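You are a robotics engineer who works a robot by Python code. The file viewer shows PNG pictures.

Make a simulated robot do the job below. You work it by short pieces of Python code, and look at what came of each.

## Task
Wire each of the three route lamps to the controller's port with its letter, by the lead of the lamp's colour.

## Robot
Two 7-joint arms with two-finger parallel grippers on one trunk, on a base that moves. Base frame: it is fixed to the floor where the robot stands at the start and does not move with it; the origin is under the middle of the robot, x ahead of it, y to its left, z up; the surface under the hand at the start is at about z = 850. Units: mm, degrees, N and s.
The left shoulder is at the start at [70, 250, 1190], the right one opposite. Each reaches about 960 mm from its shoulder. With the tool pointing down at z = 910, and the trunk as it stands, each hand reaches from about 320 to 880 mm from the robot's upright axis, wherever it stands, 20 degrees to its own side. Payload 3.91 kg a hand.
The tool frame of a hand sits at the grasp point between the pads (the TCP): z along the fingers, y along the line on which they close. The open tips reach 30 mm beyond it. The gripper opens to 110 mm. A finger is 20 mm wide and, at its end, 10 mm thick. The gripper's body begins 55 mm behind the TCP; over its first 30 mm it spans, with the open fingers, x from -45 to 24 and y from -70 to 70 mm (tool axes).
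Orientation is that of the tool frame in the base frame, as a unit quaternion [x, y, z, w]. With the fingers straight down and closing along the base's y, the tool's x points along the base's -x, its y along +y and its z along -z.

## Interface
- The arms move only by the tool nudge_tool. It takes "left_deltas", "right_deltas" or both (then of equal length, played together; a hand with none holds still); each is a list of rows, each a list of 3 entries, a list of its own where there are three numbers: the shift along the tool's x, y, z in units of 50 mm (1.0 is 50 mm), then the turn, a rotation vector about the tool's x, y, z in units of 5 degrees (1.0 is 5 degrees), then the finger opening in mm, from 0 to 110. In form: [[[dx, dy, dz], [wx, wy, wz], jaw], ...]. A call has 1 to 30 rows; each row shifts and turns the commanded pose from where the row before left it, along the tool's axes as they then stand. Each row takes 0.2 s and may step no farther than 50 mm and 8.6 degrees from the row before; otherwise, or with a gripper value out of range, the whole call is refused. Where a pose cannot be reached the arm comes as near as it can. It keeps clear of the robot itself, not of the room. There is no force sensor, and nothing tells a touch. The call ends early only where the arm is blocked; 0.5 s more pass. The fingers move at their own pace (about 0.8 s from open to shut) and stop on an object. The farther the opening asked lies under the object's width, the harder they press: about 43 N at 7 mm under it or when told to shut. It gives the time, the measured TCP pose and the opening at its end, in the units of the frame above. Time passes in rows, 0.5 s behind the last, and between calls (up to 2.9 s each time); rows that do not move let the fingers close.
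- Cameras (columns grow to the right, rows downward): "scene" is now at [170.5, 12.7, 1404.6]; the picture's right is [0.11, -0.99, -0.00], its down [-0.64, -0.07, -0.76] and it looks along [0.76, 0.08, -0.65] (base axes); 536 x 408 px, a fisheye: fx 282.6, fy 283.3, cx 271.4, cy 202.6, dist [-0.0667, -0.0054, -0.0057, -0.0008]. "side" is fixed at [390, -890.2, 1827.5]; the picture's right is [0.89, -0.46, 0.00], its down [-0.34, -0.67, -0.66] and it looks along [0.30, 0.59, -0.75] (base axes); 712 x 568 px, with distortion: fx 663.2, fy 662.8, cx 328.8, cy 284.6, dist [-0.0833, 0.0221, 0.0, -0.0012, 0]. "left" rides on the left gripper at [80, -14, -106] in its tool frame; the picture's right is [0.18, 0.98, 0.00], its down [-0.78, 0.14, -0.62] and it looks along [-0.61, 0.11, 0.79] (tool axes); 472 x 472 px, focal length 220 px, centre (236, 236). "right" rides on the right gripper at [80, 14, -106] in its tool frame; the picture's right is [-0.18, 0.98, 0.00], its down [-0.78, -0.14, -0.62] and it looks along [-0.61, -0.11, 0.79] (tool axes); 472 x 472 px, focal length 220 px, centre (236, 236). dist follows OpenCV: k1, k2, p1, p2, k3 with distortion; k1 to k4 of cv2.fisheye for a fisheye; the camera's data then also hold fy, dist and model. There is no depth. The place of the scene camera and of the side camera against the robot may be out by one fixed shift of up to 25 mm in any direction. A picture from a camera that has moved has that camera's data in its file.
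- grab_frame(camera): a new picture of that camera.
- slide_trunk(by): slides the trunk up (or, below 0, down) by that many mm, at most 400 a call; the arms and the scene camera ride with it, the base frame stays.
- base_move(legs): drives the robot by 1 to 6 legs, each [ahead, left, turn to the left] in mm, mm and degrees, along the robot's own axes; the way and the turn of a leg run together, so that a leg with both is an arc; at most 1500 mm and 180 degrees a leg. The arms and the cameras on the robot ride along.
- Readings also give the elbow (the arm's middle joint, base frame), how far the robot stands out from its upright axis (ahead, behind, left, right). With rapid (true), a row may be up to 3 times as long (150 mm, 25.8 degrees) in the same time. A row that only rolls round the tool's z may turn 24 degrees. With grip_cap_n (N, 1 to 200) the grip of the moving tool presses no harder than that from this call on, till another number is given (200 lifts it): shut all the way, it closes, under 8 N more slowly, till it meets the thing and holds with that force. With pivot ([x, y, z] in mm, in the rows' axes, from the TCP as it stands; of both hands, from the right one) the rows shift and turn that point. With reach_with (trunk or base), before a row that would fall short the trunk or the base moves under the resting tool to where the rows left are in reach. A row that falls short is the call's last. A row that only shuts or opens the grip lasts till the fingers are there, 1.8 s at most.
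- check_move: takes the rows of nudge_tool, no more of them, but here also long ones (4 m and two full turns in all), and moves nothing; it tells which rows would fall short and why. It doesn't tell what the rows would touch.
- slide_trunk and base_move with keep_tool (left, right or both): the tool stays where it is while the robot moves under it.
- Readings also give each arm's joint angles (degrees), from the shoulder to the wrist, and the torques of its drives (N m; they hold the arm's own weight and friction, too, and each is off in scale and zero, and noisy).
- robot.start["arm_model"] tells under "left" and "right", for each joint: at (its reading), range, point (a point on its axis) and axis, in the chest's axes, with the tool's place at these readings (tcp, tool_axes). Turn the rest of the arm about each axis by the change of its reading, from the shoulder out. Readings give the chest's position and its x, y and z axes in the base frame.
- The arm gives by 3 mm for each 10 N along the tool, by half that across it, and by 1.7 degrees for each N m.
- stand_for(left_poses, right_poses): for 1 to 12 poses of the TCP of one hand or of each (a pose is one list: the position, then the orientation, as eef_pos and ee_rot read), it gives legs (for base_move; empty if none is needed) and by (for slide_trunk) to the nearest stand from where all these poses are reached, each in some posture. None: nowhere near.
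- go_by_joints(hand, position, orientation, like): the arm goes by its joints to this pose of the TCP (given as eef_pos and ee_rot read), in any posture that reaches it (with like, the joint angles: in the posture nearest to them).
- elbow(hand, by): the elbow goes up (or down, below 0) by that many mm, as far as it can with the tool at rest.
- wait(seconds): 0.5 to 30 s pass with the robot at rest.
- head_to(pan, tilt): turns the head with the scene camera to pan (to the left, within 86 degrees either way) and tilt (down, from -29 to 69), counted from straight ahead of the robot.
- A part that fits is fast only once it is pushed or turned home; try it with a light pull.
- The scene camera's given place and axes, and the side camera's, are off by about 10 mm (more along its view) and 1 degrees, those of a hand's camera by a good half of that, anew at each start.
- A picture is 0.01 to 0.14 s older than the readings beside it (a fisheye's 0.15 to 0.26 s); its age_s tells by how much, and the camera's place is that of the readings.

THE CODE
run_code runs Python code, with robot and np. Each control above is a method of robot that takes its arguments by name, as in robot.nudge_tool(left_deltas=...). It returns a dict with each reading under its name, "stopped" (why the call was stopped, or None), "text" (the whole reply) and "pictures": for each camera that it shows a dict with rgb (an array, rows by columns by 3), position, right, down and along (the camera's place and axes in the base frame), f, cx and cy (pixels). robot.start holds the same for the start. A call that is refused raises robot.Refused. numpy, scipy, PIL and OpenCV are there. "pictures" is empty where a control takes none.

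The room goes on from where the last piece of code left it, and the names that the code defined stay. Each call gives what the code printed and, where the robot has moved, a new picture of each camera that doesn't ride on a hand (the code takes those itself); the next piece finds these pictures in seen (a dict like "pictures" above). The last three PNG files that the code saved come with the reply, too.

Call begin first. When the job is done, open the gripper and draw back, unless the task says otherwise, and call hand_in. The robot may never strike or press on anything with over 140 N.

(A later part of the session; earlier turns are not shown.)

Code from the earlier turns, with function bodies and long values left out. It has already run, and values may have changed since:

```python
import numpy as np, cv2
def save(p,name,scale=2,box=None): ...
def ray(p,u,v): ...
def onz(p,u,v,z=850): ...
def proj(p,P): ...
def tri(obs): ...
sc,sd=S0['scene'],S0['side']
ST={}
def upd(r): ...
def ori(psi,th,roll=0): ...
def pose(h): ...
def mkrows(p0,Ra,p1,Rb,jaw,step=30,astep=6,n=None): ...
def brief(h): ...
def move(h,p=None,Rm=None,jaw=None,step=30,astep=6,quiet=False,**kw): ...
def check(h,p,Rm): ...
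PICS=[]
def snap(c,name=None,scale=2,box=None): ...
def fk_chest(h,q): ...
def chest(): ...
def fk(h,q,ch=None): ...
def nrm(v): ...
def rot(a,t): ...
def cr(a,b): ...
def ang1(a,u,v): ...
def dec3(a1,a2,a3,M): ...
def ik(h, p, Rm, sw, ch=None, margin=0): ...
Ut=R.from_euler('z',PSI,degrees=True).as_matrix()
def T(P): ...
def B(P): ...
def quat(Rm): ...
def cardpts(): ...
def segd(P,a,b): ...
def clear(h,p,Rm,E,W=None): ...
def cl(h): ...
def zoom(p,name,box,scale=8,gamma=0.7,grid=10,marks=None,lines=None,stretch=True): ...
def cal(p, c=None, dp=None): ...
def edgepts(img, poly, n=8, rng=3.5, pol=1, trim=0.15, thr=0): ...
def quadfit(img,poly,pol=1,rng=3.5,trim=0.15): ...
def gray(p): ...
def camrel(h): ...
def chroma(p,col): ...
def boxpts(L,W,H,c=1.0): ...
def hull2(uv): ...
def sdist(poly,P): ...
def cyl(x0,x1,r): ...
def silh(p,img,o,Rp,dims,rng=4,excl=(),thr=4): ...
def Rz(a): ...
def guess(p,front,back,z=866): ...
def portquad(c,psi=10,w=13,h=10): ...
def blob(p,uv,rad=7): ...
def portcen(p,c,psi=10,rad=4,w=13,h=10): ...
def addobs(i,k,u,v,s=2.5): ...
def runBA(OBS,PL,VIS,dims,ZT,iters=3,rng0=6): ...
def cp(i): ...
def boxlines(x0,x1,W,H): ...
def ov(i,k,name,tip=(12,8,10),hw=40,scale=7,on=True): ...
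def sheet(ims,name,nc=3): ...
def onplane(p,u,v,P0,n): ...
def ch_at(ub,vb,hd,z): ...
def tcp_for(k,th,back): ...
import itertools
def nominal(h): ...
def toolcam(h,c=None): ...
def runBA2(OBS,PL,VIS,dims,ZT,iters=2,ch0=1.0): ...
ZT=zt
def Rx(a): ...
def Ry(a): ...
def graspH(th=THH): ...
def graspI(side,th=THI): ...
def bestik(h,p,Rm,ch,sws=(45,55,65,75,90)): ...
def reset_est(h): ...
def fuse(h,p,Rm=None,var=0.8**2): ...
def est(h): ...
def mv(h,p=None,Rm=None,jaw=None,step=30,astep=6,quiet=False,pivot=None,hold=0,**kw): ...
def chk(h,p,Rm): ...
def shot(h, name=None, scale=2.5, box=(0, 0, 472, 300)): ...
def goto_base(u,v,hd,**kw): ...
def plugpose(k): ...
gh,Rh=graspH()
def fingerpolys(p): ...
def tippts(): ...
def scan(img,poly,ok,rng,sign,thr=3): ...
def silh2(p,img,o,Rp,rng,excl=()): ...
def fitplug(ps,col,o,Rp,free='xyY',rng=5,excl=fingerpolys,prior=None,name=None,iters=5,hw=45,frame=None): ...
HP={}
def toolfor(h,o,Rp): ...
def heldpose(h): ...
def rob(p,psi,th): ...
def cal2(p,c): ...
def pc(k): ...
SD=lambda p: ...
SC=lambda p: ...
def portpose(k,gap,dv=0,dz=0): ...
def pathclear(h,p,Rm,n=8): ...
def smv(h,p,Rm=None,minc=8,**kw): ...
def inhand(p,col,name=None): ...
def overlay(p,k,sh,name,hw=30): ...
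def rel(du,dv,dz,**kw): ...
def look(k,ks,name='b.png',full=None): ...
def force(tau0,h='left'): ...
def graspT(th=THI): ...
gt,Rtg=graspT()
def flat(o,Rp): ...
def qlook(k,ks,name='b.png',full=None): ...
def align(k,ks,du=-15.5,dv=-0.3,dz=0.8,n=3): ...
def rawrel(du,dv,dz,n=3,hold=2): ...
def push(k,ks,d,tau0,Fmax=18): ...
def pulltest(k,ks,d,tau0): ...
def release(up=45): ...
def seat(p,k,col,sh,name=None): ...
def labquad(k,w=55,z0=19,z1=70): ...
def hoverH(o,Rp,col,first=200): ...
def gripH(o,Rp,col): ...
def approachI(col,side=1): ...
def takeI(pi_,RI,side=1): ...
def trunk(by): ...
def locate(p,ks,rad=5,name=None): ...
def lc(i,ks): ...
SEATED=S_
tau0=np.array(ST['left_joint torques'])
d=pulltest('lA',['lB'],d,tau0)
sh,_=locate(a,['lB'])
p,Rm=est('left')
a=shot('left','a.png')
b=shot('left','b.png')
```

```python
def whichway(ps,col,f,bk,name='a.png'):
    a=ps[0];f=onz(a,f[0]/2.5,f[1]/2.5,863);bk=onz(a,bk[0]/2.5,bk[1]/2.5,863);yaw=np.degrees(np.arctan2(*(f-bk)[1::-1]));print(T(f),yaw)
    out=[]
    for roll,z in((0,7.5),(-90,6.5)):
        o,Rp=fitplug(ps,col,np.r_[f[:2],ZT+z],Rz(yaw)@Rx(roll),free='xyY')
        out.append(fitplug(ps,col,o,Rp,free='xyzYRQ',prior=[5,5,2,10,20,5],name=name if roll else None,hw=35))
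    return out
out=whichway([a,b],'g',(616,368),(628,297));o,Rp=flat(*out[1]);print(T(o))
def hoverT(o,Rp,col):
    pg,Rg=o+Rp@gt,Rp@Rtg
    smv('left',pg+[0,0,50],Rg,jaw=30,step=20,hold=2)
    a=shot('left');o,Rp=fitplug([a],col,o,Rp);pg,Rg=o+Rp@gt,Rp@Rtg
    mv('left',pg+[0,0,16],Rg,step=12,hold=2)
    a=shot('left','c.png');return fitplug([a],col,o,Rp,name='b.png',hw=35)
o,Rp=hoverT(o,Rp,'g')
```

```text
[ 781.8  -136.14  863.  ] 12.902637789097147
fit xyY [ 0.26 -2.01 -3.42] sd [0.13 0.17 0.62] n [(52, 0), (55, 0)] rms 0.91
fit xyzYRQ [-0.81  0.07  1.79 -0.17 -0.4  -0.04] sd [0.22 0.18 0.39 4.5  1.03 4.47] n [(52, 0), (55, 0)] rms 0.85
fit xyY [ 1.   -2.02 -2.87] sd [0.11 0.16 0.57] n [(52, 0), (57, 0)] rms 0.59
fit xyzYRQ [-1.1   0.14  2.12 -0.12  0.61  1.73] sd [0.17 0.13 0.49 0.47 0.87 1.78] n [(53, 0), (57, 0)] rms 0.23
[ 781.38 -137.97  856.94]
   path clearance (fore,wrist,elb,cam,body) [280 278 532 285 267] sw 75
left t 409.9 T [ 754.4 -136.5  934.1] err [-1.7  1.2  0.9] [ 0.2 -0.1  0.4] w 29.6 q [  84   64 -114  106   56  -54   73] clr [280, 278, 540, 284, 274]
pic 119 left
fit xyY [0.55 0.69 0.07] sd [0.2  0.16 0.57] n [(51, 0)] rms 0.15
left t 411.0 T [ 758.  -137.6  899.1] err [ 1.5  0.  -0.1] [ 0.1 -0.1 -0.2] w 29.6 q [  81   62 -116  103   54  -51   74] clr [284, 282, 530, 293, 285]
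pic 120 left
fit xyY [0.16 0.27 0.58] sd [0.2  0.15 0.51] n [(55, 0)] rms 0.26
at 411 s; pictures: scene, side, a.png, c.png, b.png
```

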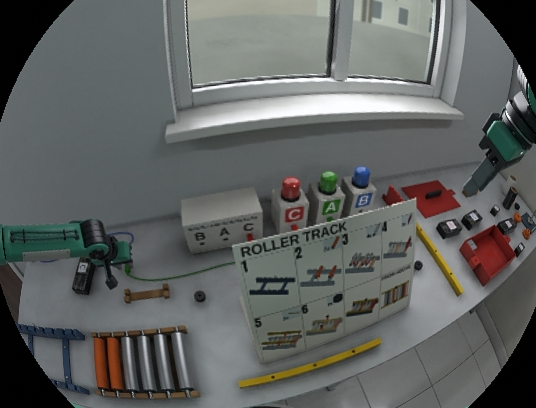

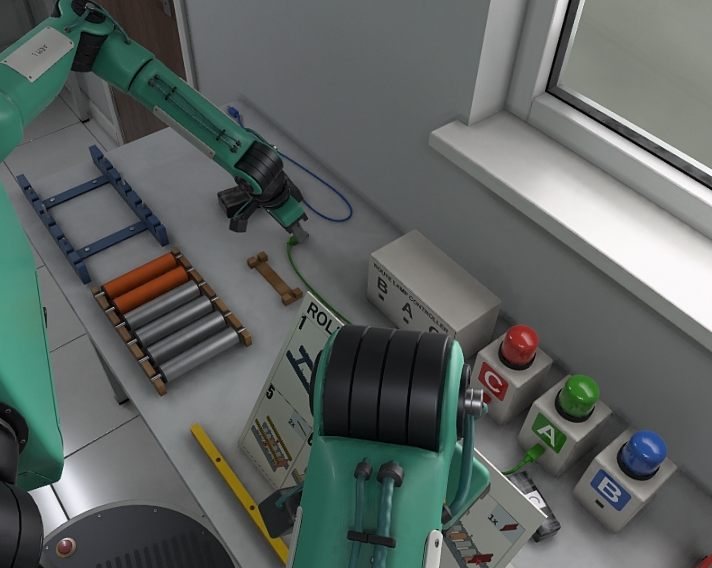

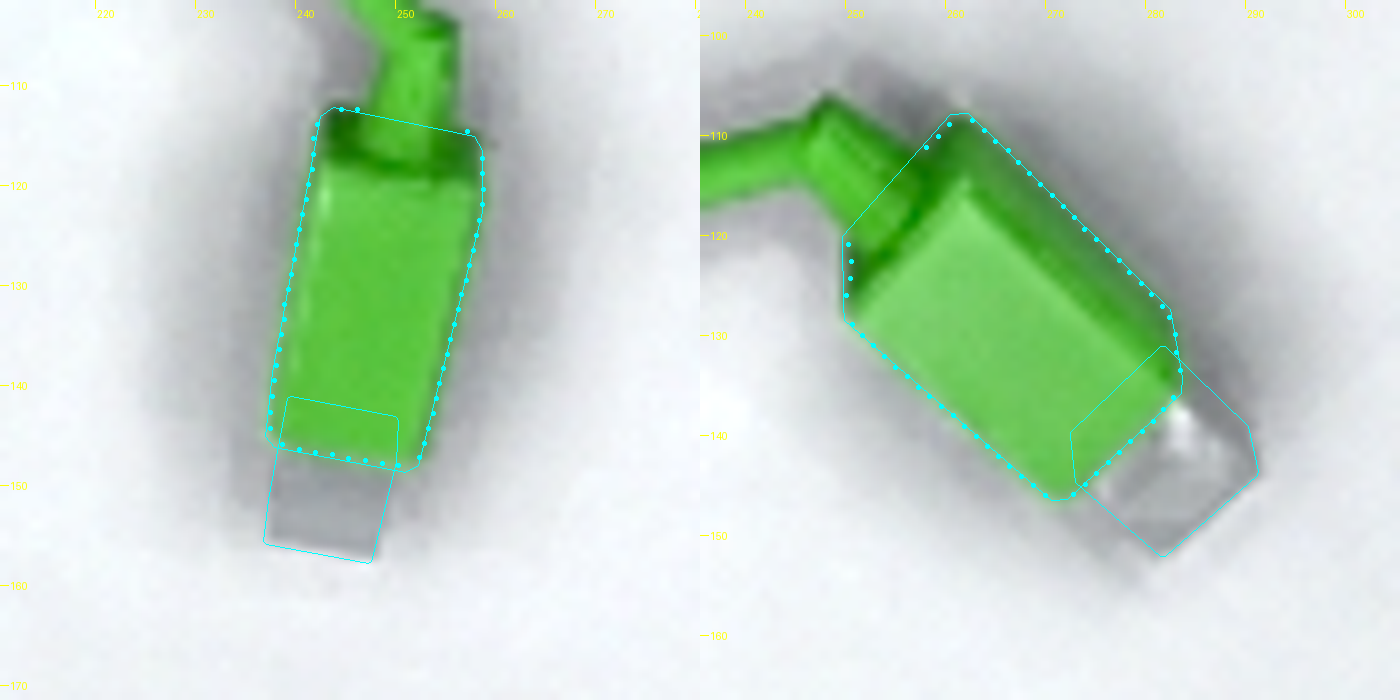

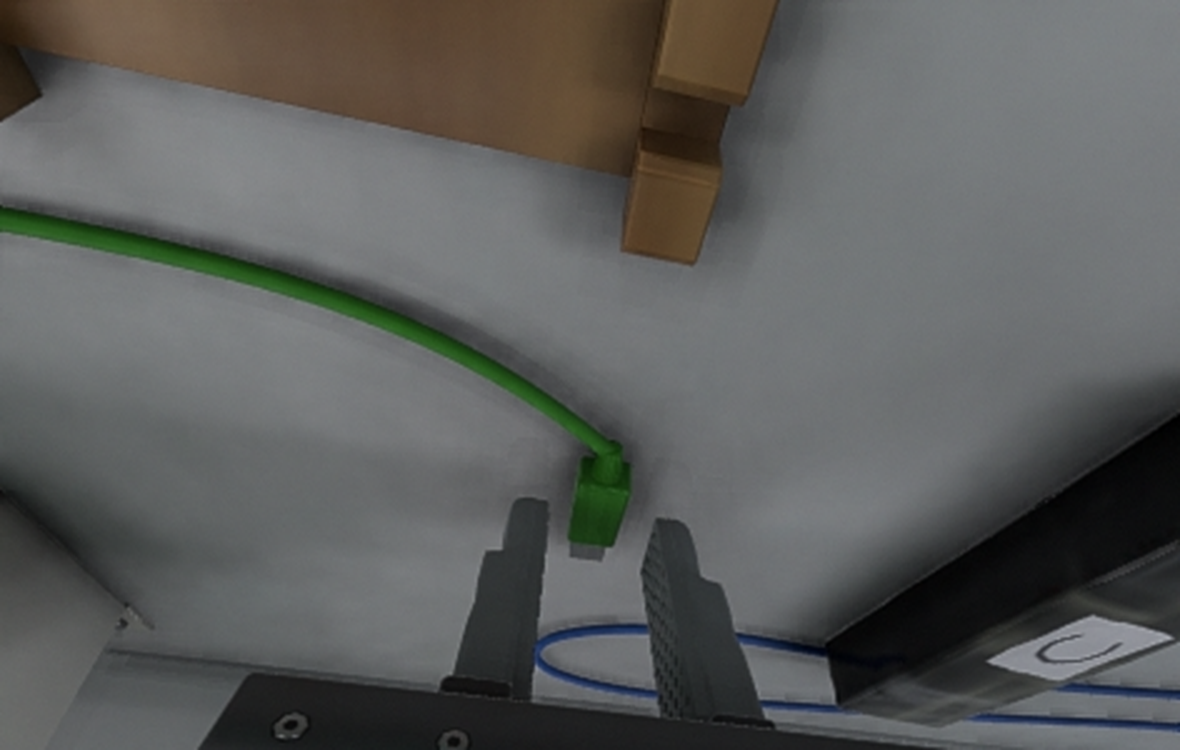

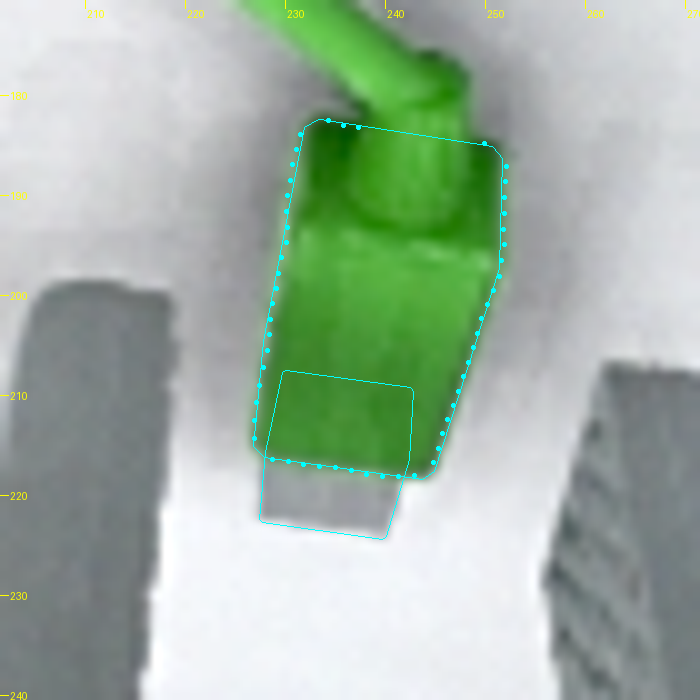

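```python
def gripT(o,Rp,col):
    pg,Rg=o+Rp@gt,Rp@Rtg
    mv('left',pg+[0,0,0.3],Rg,step=6,hold=2)
    a=shot('left');o2,Rp2=fitplug([a],col,o,Rp)
    mv('left',jaw=0,hold=1);assert 13.5<ST['left_width']<16
    HP['left']=(a['tR'].T@(o2-a['tp'])*[1,0,1]+[0,0.1,0],Rtg.T);print(HP['left'][0])
    mv('left',pg+[0,0,50],Rg,step=10,hold=2)
    b=shot('left');print(inhand(b,col)[0])
gripT(o,Rp,'g')
smv('left',*portpose('B',30,140,170),step=15)
smv('left',*portpose('B',26,-10,170),step=15)
smv('left',*portpose('B',24,-15,70),step=12)
smv('left',*portpose('A',23,0,55),step=12,hold=2)
a=shot('left','a.png');sh,_=locate(a,['B'])
```

```text
left t 412.3 T [ 756.7 -137.1  883.9] err [-0.1  0.3  0.4] [ 0.1 -0.   0.2] w 29.6 q [  79   61 -116  101   53  -50   76] clr [285, 283, 518, 294, 289]
pic 121 left
fit xyY [-0.32  0.14 -0.91] sd [0.21 0.15 0.5 ] n [(57, 0)] rms 0.45
left t 413.0 T [ 756.7 -137.1  884. ] err [-0.1  0.4  0.6] [0.1 0.1 0. ] w 14.4 q [  79   61 -116  101   53  -50   76] clr [285, 283, 522, 294, 289]
[-14.67   0.1   33.52]
left t 415.1 T [ 754.9 -135.7  933.4] err [-2.1  1.4  0.2] [0.1 0.1 0.2] w 14.4 q [  85   64 -116  106   57  -54   73] clr [281, 279, 535, 285, 275]
pic 122 left
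fit xyzQ [ 0.28 -0.04  0.16  0.43] sd [0.77 0.52 0.19 1.1 ] n [(33, 0)] rms 0.33
[-14.94   0.26  33.58]
   path clearance (fore,wrist,elb,cam,body) [217 194 518 167 168] sw 70
left t 418.3 T [ 731.  -237.9 1085.7] err [0.4 2.4 0.5] [0.1 0.1 0.2] w 14.4 q [  99   57 -109  117   69  -73   79] clr [219, 197, 523, 169, 170]
   path clearance (fore,wrist,elb,cam,body) [130  97 380  39 109] sw 80
left t 421.1 T [ 732.3 -389.8 1086.7] err [-1.8 -0.   1.5] [-0.1  0.1 -0. ] w 14.4 q [  96   36 -105  107   71  -77   90] clr [131, 97, 401, 40, 108]
   path clearance (fore,wrist,elb,cam,body) [ 67  65 353  29  94] sw 80
left t 423.5 T [ 737.1 -394.9  986.3] err [0.9 0.4 1.1] [-0.1  0.1 -0. ] w 14.4 q [  88   33 -110  101   62  -70   93] clr [69, 67, 365, 51, 103]
   path clearance (fore,wrist,elb,cam,body) [ 51  50 305  47 103] sw 75
left t 425.6 T [ 737.1 -446.7  970.2] err [-0.3  1.3  0. ] [-0.1  0.1 -0. ] w 14.4 q [  85   25 -108   95   62  -70   94] clr [52, 50, 313, 50, 108]
pic 123 left
locate ['B'] [('lC', 6), ('lC', 12)] [('C', 48)] shift [ 1.02 -1.41  0.8   0.06  0.   -0.15] sd [0.32 0.38 0.31] rms 0.18
at 426 s; pictures: scene, side, a.png
```

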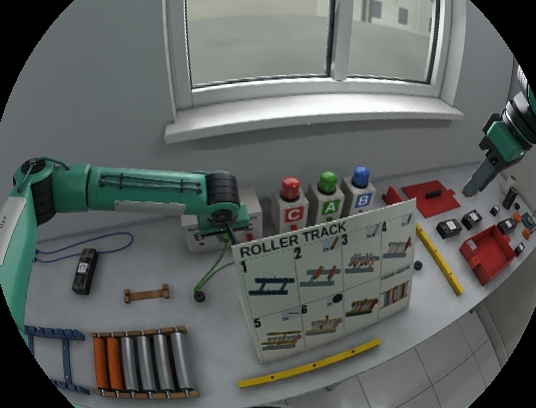

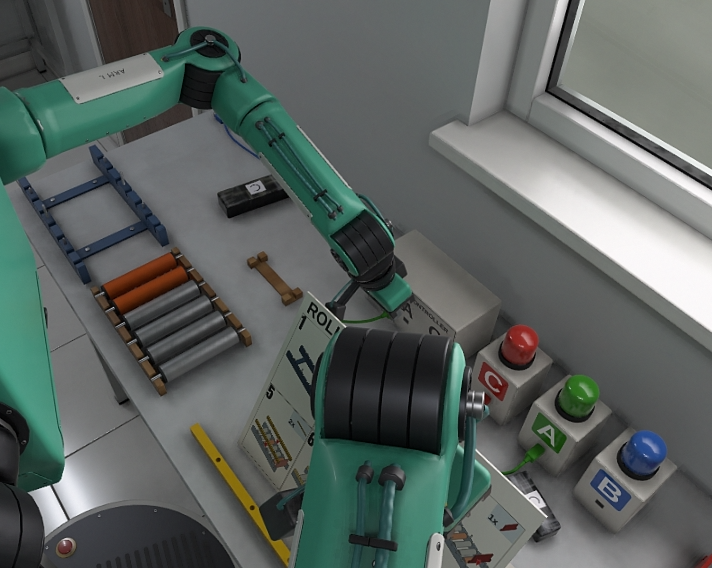

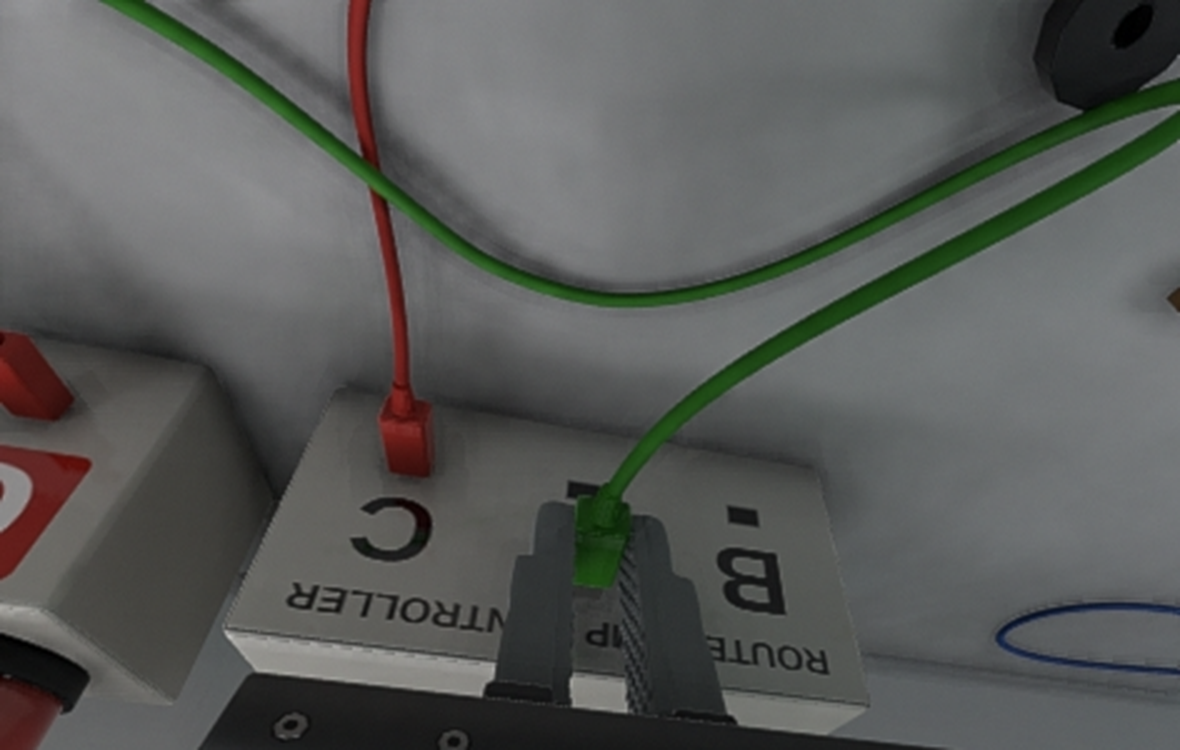

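```python
smv('left',*portpose('A',19-sh[0],sh[1],1+sh[2]),step=12,hold=2)
d=look('A',['B'],'a.png','c.png')
d=align('A',['B'],du=-14.5,dv=-0.2,dz=0.3)
```

```text
path clearance (fore,wrist,elb,cam,body) [ 49  48 285  50 107] sw 80
left t 427.1 T [ 741.6 -449.9  916.7] err [-0.4 -0.6 -0.3] [-0. -0.  0.] w 14.4 q [  80   23 -110   90   58  -66   94] clr [52, 54, 291, 56, 106]
pic 124 left
locate ['B'] [] [('C', 56)] shift [ 0.61 -1.    0.99  0.04  0.02 -0.01] sd [0.36 0.24 0.26] rms 0.25
plug face minus port (u,v,z) [-18.74  -0.36   0.75] turn [0.05 0.   0.01]
align [-14.52   0.23  -0.06]
align [-13.57   0.01   0.99]
align [-14.96   0.31  -0.17]
at 429 s; pictures: scene, side, c.png, a.png, b.png
```

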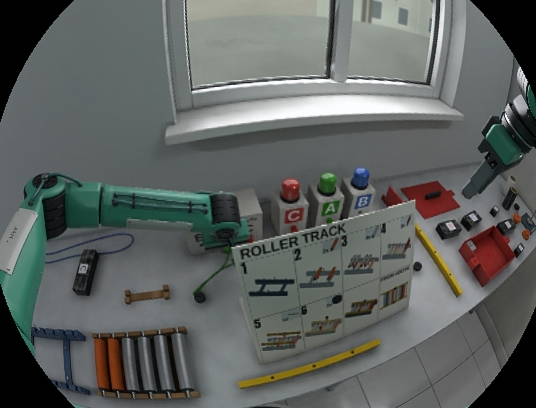

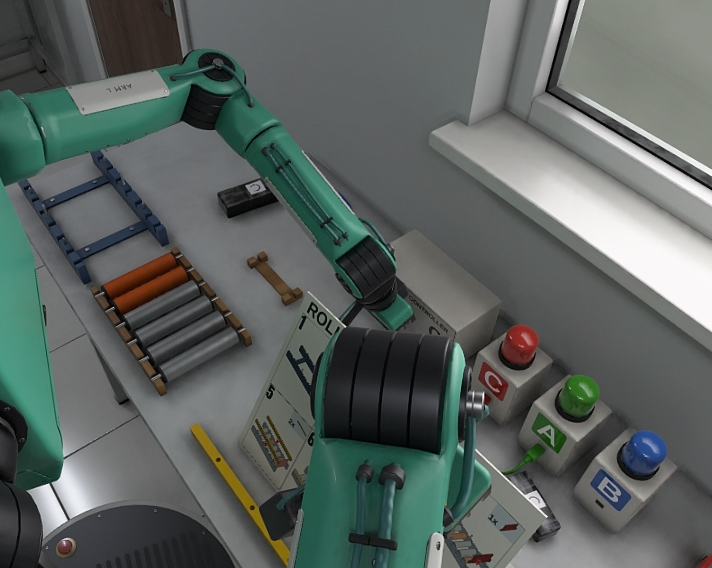

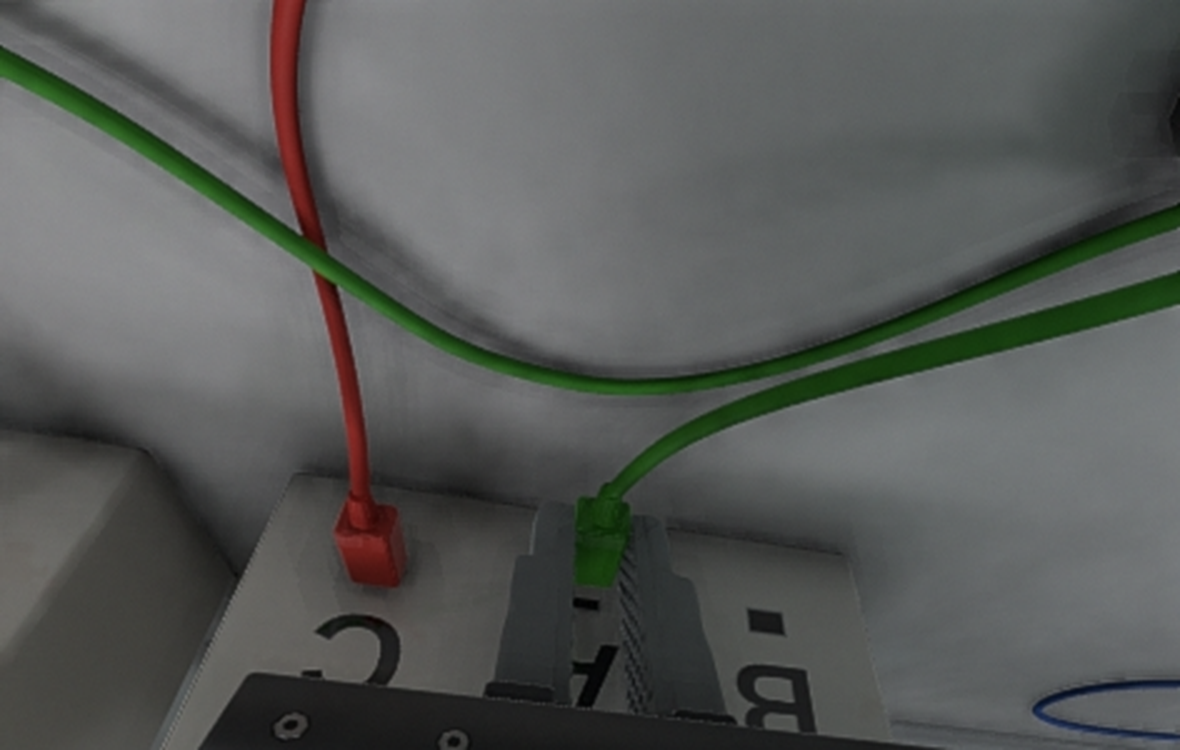

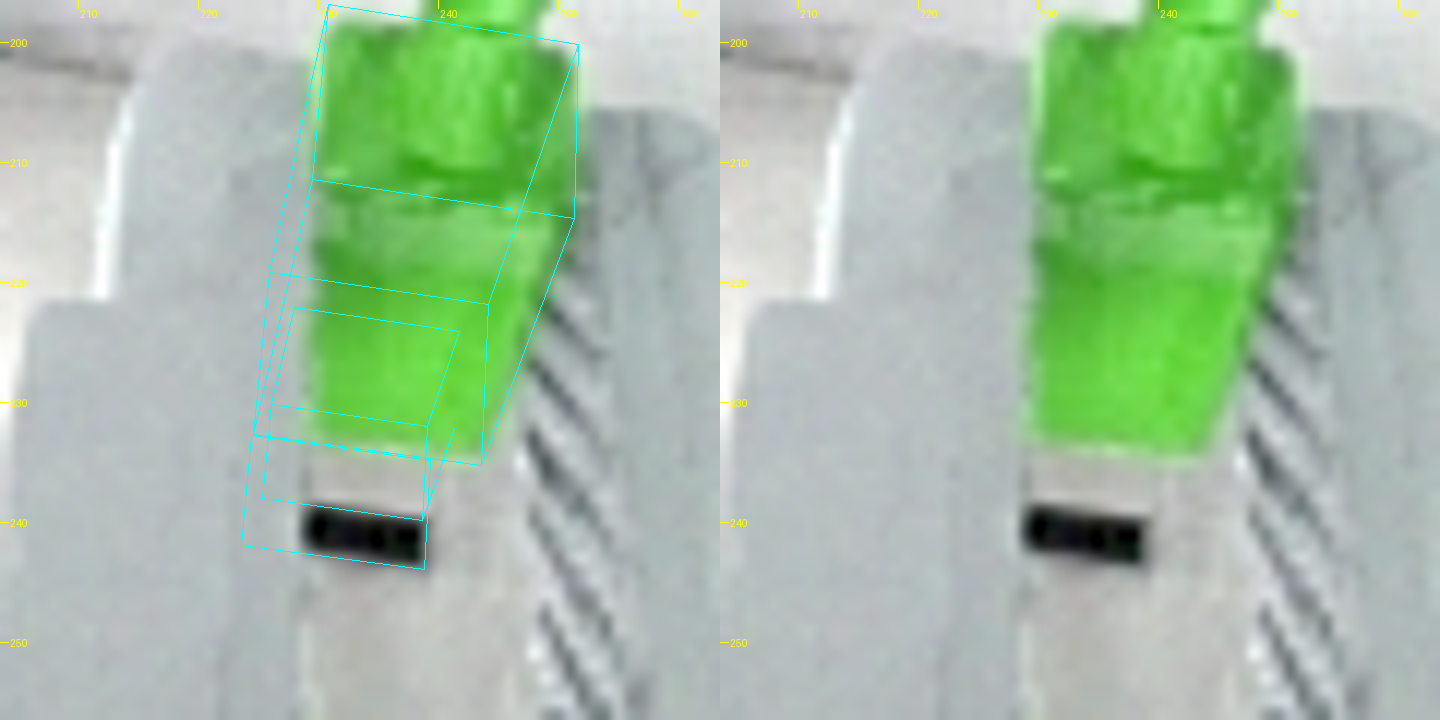

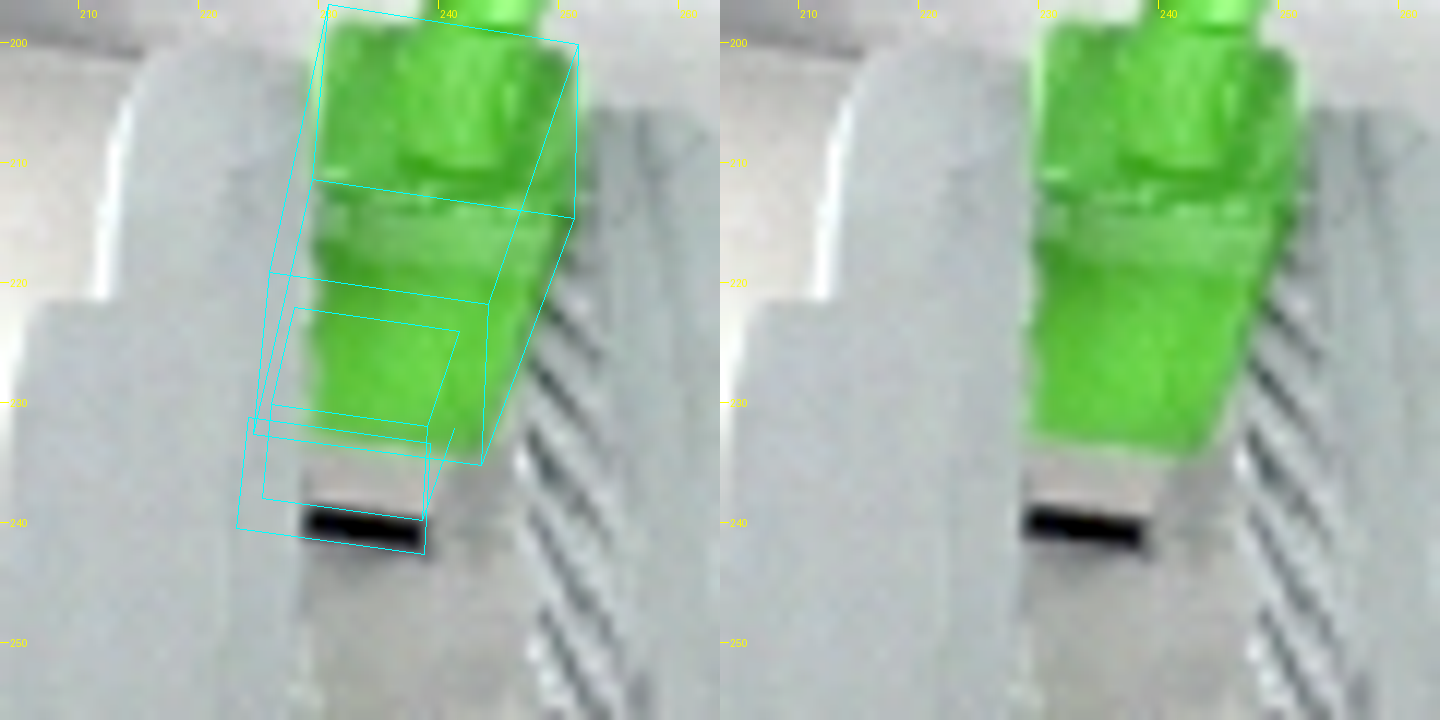

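```python
rawrel(1.2,-0.5,0.2,n=1);d=qlook('A',['B'],'a.png');print(d)
tau0=np.array(ST['left_joint torques'])
if abs(d[1]+0.2)<0.8 and abs(d[2]-0.3)<0.9: d=push('A',['B'],d,tau0)
```

```text
[-14.17  -0.93  -0.21]
d [-11.11  -0.55   0.31] step 3.06 F [ 2.1 -0.6 -1.1]
d [-9.9  -0.38  0.34] step 1.21 F [ 4.  -2.3 -1.3]
d [-6.91 -0.41  0.3 ] step 2.99 F [ 5.3 -3.1 -3.6]
d [-6.14 -0.42  0.37] step 0.77 F [ 7.8 -3.5 -2.2]
d [-5.05 -0.44  0.4 ] step 1.09 F [11.4 -3.4 -2.8]
d [-2.29 -0.47  0.41] step 2.77 F [10.3 -3.7 -2.1]
d [-0.36 -0.42  0.38] step 1.92 F [12.7 -3.5 -2.6]
d [-0.34 -0.41  0.43] step 0.02 F [17.3 -5.6 -3.9]
d [-0.33 -0.41  0.48] step 0.01 F [22.9 -6.  -5. ]
stop force
at 438 s; pictures: scene, side, a.png, b.png
```

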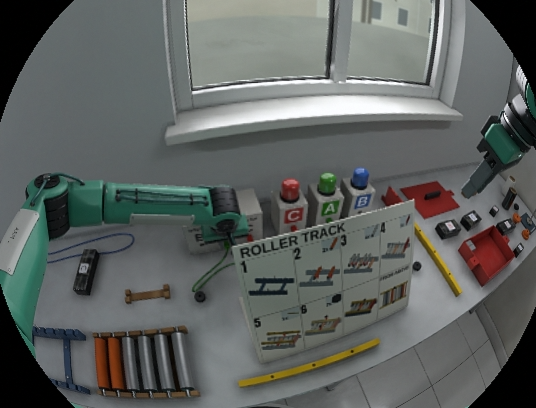

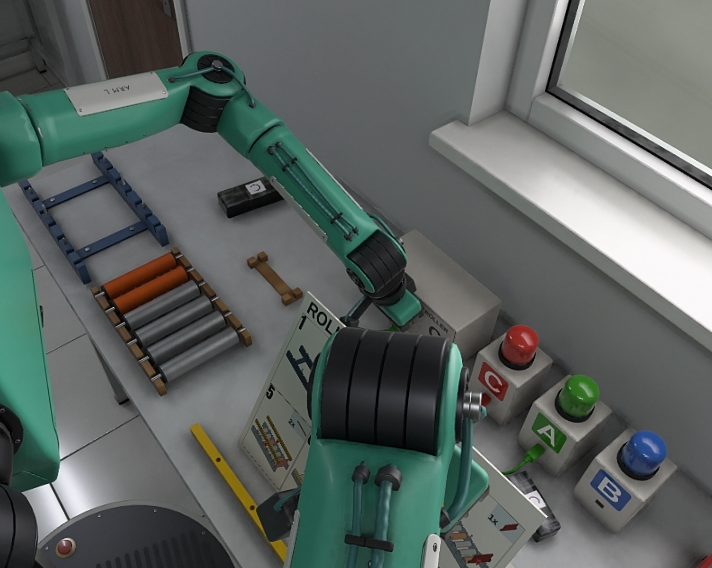

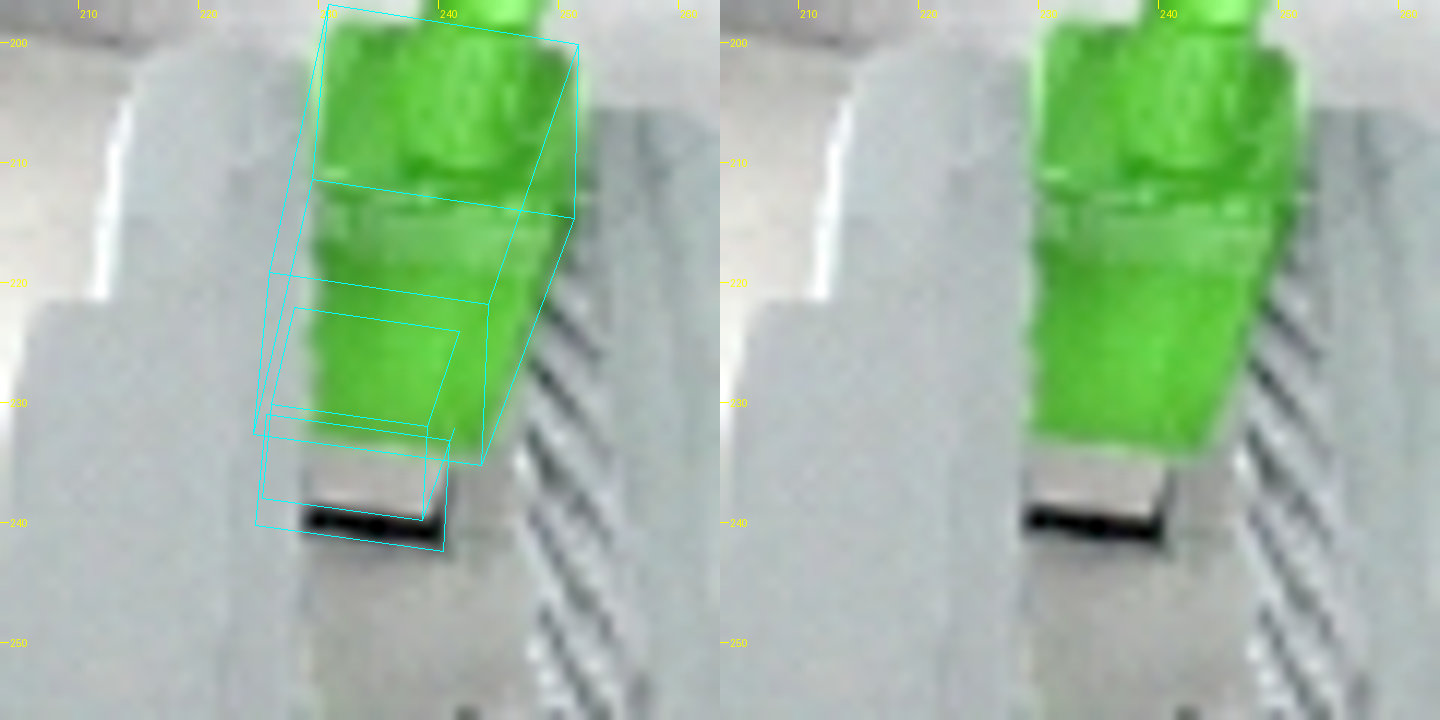

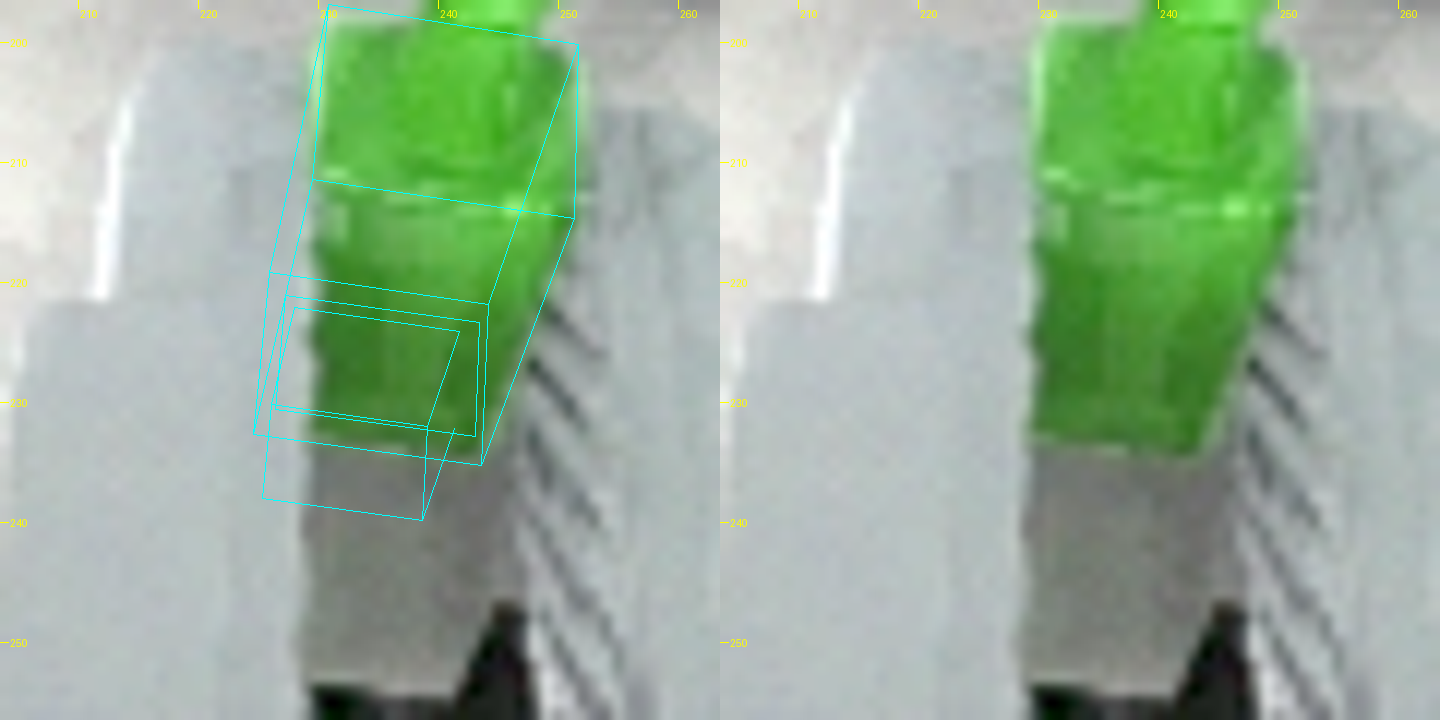

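```python
d=pulltest('A',['B'],d,tau0)
release(60)
a=shot('left','a.png');sh,_=locate(a,['B'])
seat(a,'A','g',sh);seat(a,'C','r',sh);SEATED['A']='g'
p,Rm=est('left')
smv('left',B([752,-380,1000]),Rm,step=20)
smv('left',B([700,-300,1100]),ori(0,10),step=20,hold=2)
a=shot('left','b.png')
goto_base(80,-250,10,keep_tool='left')
smv('left',*rob([480,330,1230],-40,20))
```

```text
pull d [-0.38 -0.45  0.31] F [ 2.  -4.1 -1.4]
pull d [-0.36 -0.42  0.32] F [-1.5 -2.8  1.3]
pull d [-0.38 -0.43  0.28] F [-3.7 -1.4  0.6]
back d [-0.42 -0.4   0.4 ] F [ 7.  -4.3 -1.3]
rest F [ 3.5 -0.2  0.3]
   path clearance (fore,wrist,elb,cam,body) [ 66  67 283  63 122] sw 80
left t 445.8 T [ 755.5 -449.2  977.1] err [-1.5 -0.6 -0.9] [0. 0. 0.] w 39.6 q [  84   25 -107   92   62  -70   91] clr [70, 68, 313, 63, 121]
pic 143 left
locate ['B'] [('lC', 4), ('lC', 8)] [('C', 53)] shift [ 0.83 -1.57  1.01  0.07  0.   -0.15] sd [0.31 0.35 0.29] rms 0.19
fit xyz [-0.1  -0.1   0.18] sd [0.47 0.1  0.47] n [(50, 0)] rms 0.25
fit xyz [-0.66  0.07  0.7 ] sd [0.5  0.18 0.53] n [(53, 0)] rms 0.27
   path clearance (fore,wrist,elb,cam,body) [ 70  69 300  58 114] sw 80
left t 447.1 T [ 753.6 -378.1  999.8] err [ 1.2  2.1 -0.2] [ 0. -0.  0.] w 39.6 q [  87   35 -107  101   62  -70   89] clr [94, 92, 380, 66, 115]
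   path clearance (fore,wrist,elb,cam,body) [ 93  90 368  62  99] sw 80
left t 449.2 T [ 698.6 -299.8 1101.8] err [-1.5 -0.   1.8] [0.2 0.  0.1] w 39.6 q [  98   50 -104  114   81  -77   71] clr [194, 148, 481, 133, 110]
pic 144 left
base [  79.81 -258.59] 9.7 stopped None chest z 1322.1
   path clearance (fore,wrist,elb,cam,body) [193 146 452 132 109] sw 85
left t 458.6 T [ 560.2   68.7 1232.5] err [-1.2 -0.5  2.5] [ 0.  -0.1 -0.1] w 39.6 q [102  77 -87 126  97 -80  10] clr [582, 525, 840, 581, 434]
at 459 s; pictures: scene, side, a.png, b.png
```

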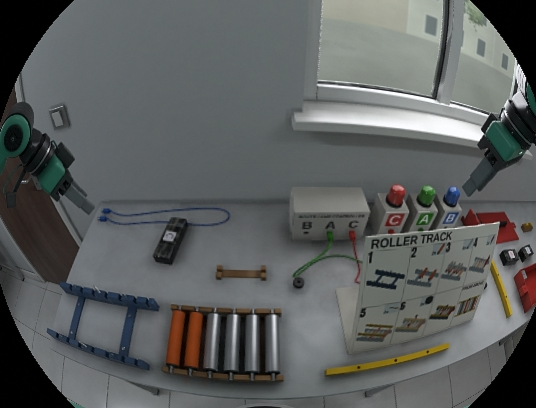

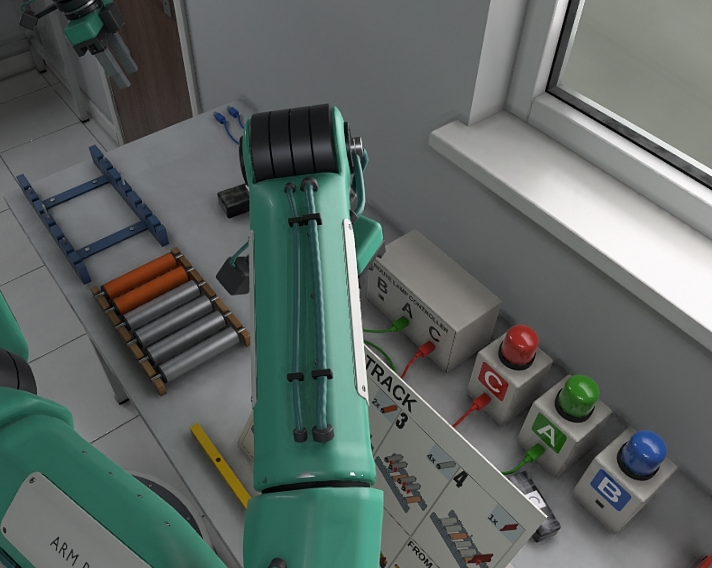

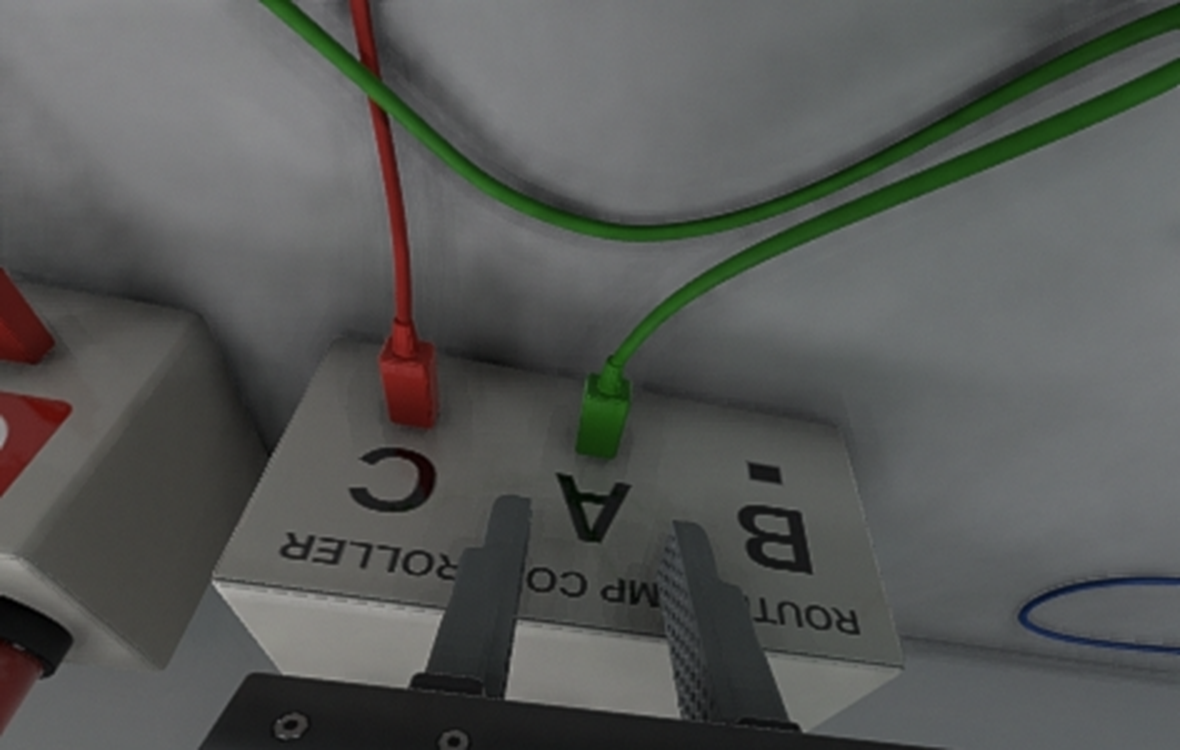

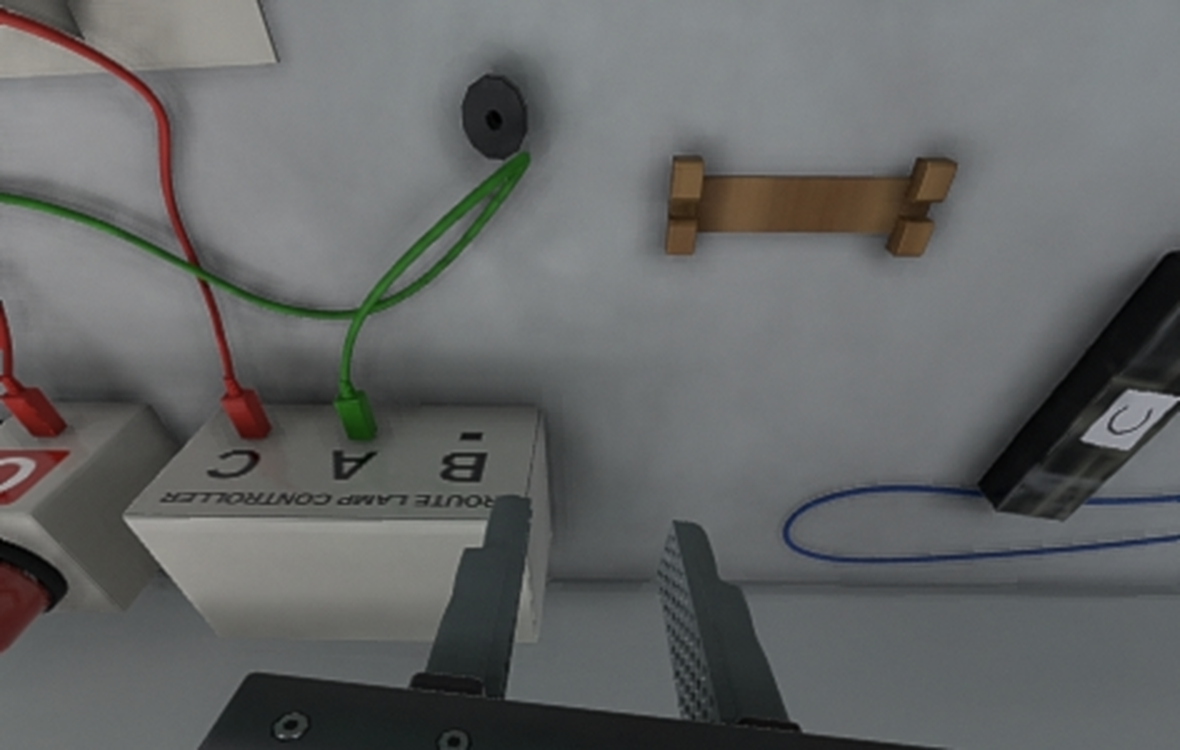

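```python
o,Rp=plugpose('b2');o[2]=ZT+7.5
pg,Rg=o+Rp@gh,Rp@Rh;print(T(pg),T(pg-190*Rg[:,2]),T(pg+Rg@[0,70,-70]))
res=[]
for ub,vb,hd,z in itertools.product((40,100,150,200),range(400,901,50),(-20,-10,0,10,20),(1250,1320)):
    if np.hypot(ub-385,vb-369)<350: continue
    ch=ch_at(ub,vb,hd,z);x=bestik('right',pg,Rg,ch,(75,));y=bestik('right',pg+[0,0,150],Rg,ch,(75,))
    if x and y: res.append((min(x[0],y[0]),ub,vb,hd,z,x[2]))
res.sort(key=lambda x:(-min(x[0],25),x[2]))
for x in res[:12]: print(x)
p=SC(PICS[18]);print('left table',[T(onz(p,u/1.5,v/1.5,z)).round() for u,v,z in((245,226,850),(485,201,850),(275,350,0))],'cabinet',[T(onz(p,u/1.5,v/1.5,0)).round() for u,v in((135,350),(100,510))],'door foot',T(onz(p,525/1.5,415/1.5,0)).round())
```

```text
[860.37 357.6  882.95] [ 858.91  390.57 1070.06] [929.76 372.84 951.88]
(27, 40, 550, 20, 1250, array([  81.,   23., -105.,   42.,   89.,  -76.,  119.]))
(29, 40, 600, 20, 1250, array([  81.,   28., -105.,   44.,   89.,  -75.,  116.]))
(30, 100, 600, 10, 1250, array([  82.,   20., -107.,   51.,   88.,  -75.,  121.]))
(27, 100, 600, 10, 1320, array([  75.,   16., -107.,   42.,   87.,  -70.,  117.]))
(30, 100, 600, 20, 1250, array([  82.,   38., -106.,   65.,   85.,  -75.,  128.]))
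(35, 100, 600, 20, 1320, array([  75.,   34., -105.,   58.,   83.,  -70.,  126.]))
(29, 40, 650, 20, 1250, array([  80.,   32., -104.,   44.,   88.,  -74.,  112.]))
(30, 100, 650, 10, 1250, array([  82.,   24., -106.,   51.,   87.,  -75.,  117.]))
(27, 100, 650, 10, 1320, array([  75.,   20., -106.,   42.,   86.,  -70.,  114.]))
(31, 100, 650, 20, 1250, array([  82.,   42., -105.,   65.,   85.,  -74.,  123.]))
(36, 100, 650, 20, 1320, array([  74.,   38., -103.,   58.,   82.,  -69.,  121.]))
(30, 150, 650, 0, 1250, array([  82.,   15., -108.,   53.,   87.,  -75.,  119.]))
left table [array([-130., 1671.,  850.]), array([ 869., 1640.,  850.]), array([-149., 1918.,    0.])] cabinet [array([-1111.,  2112.,     0.]), array([-1120.,   944.,    -0.])] door foot [ 964. 1145.    0.]
at 459 s; pictures: none, as the robot has not moved
```

```python
print('legs',T(onz(SC(sc),570/3,1190/3,0)),T(onz(SC(sc),1232/3,1112/3,0)))
print('switch',T(onplane(SC(PICS[36]),305/3,312/3,B([960,0,0]),Ut[:,0])))
print('wall foot',[T(onz(cal(PICS[144]),u/2.5,v/2.5,ZT)).round() for u,v in((600,583),(1000,588))])
goto_base(10,-250,10)
goto_base(10,630,10)
goto_base(95,630,15)
b=snap('scene','b.png',3)
```

```text
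legs [381.08 328.78   0.  ] [ 378.34 -791.25    0.  ]
switch [ 960.    440.08 1239.76]
wall foot [array([ 964., -298.,  850.]), array([961.,  62., 850.])]
base [  10.58 -248.11] 9.8 stopped None chest z 1316.3
base [  9.64 630.  ] 9.9 stopped None chest z 1317.4
base [ 96.47 628.29] 14.7 stopped None chest z 1316.5
pic 145 scene
at 467 s; pictures: scene, side, b.png
```

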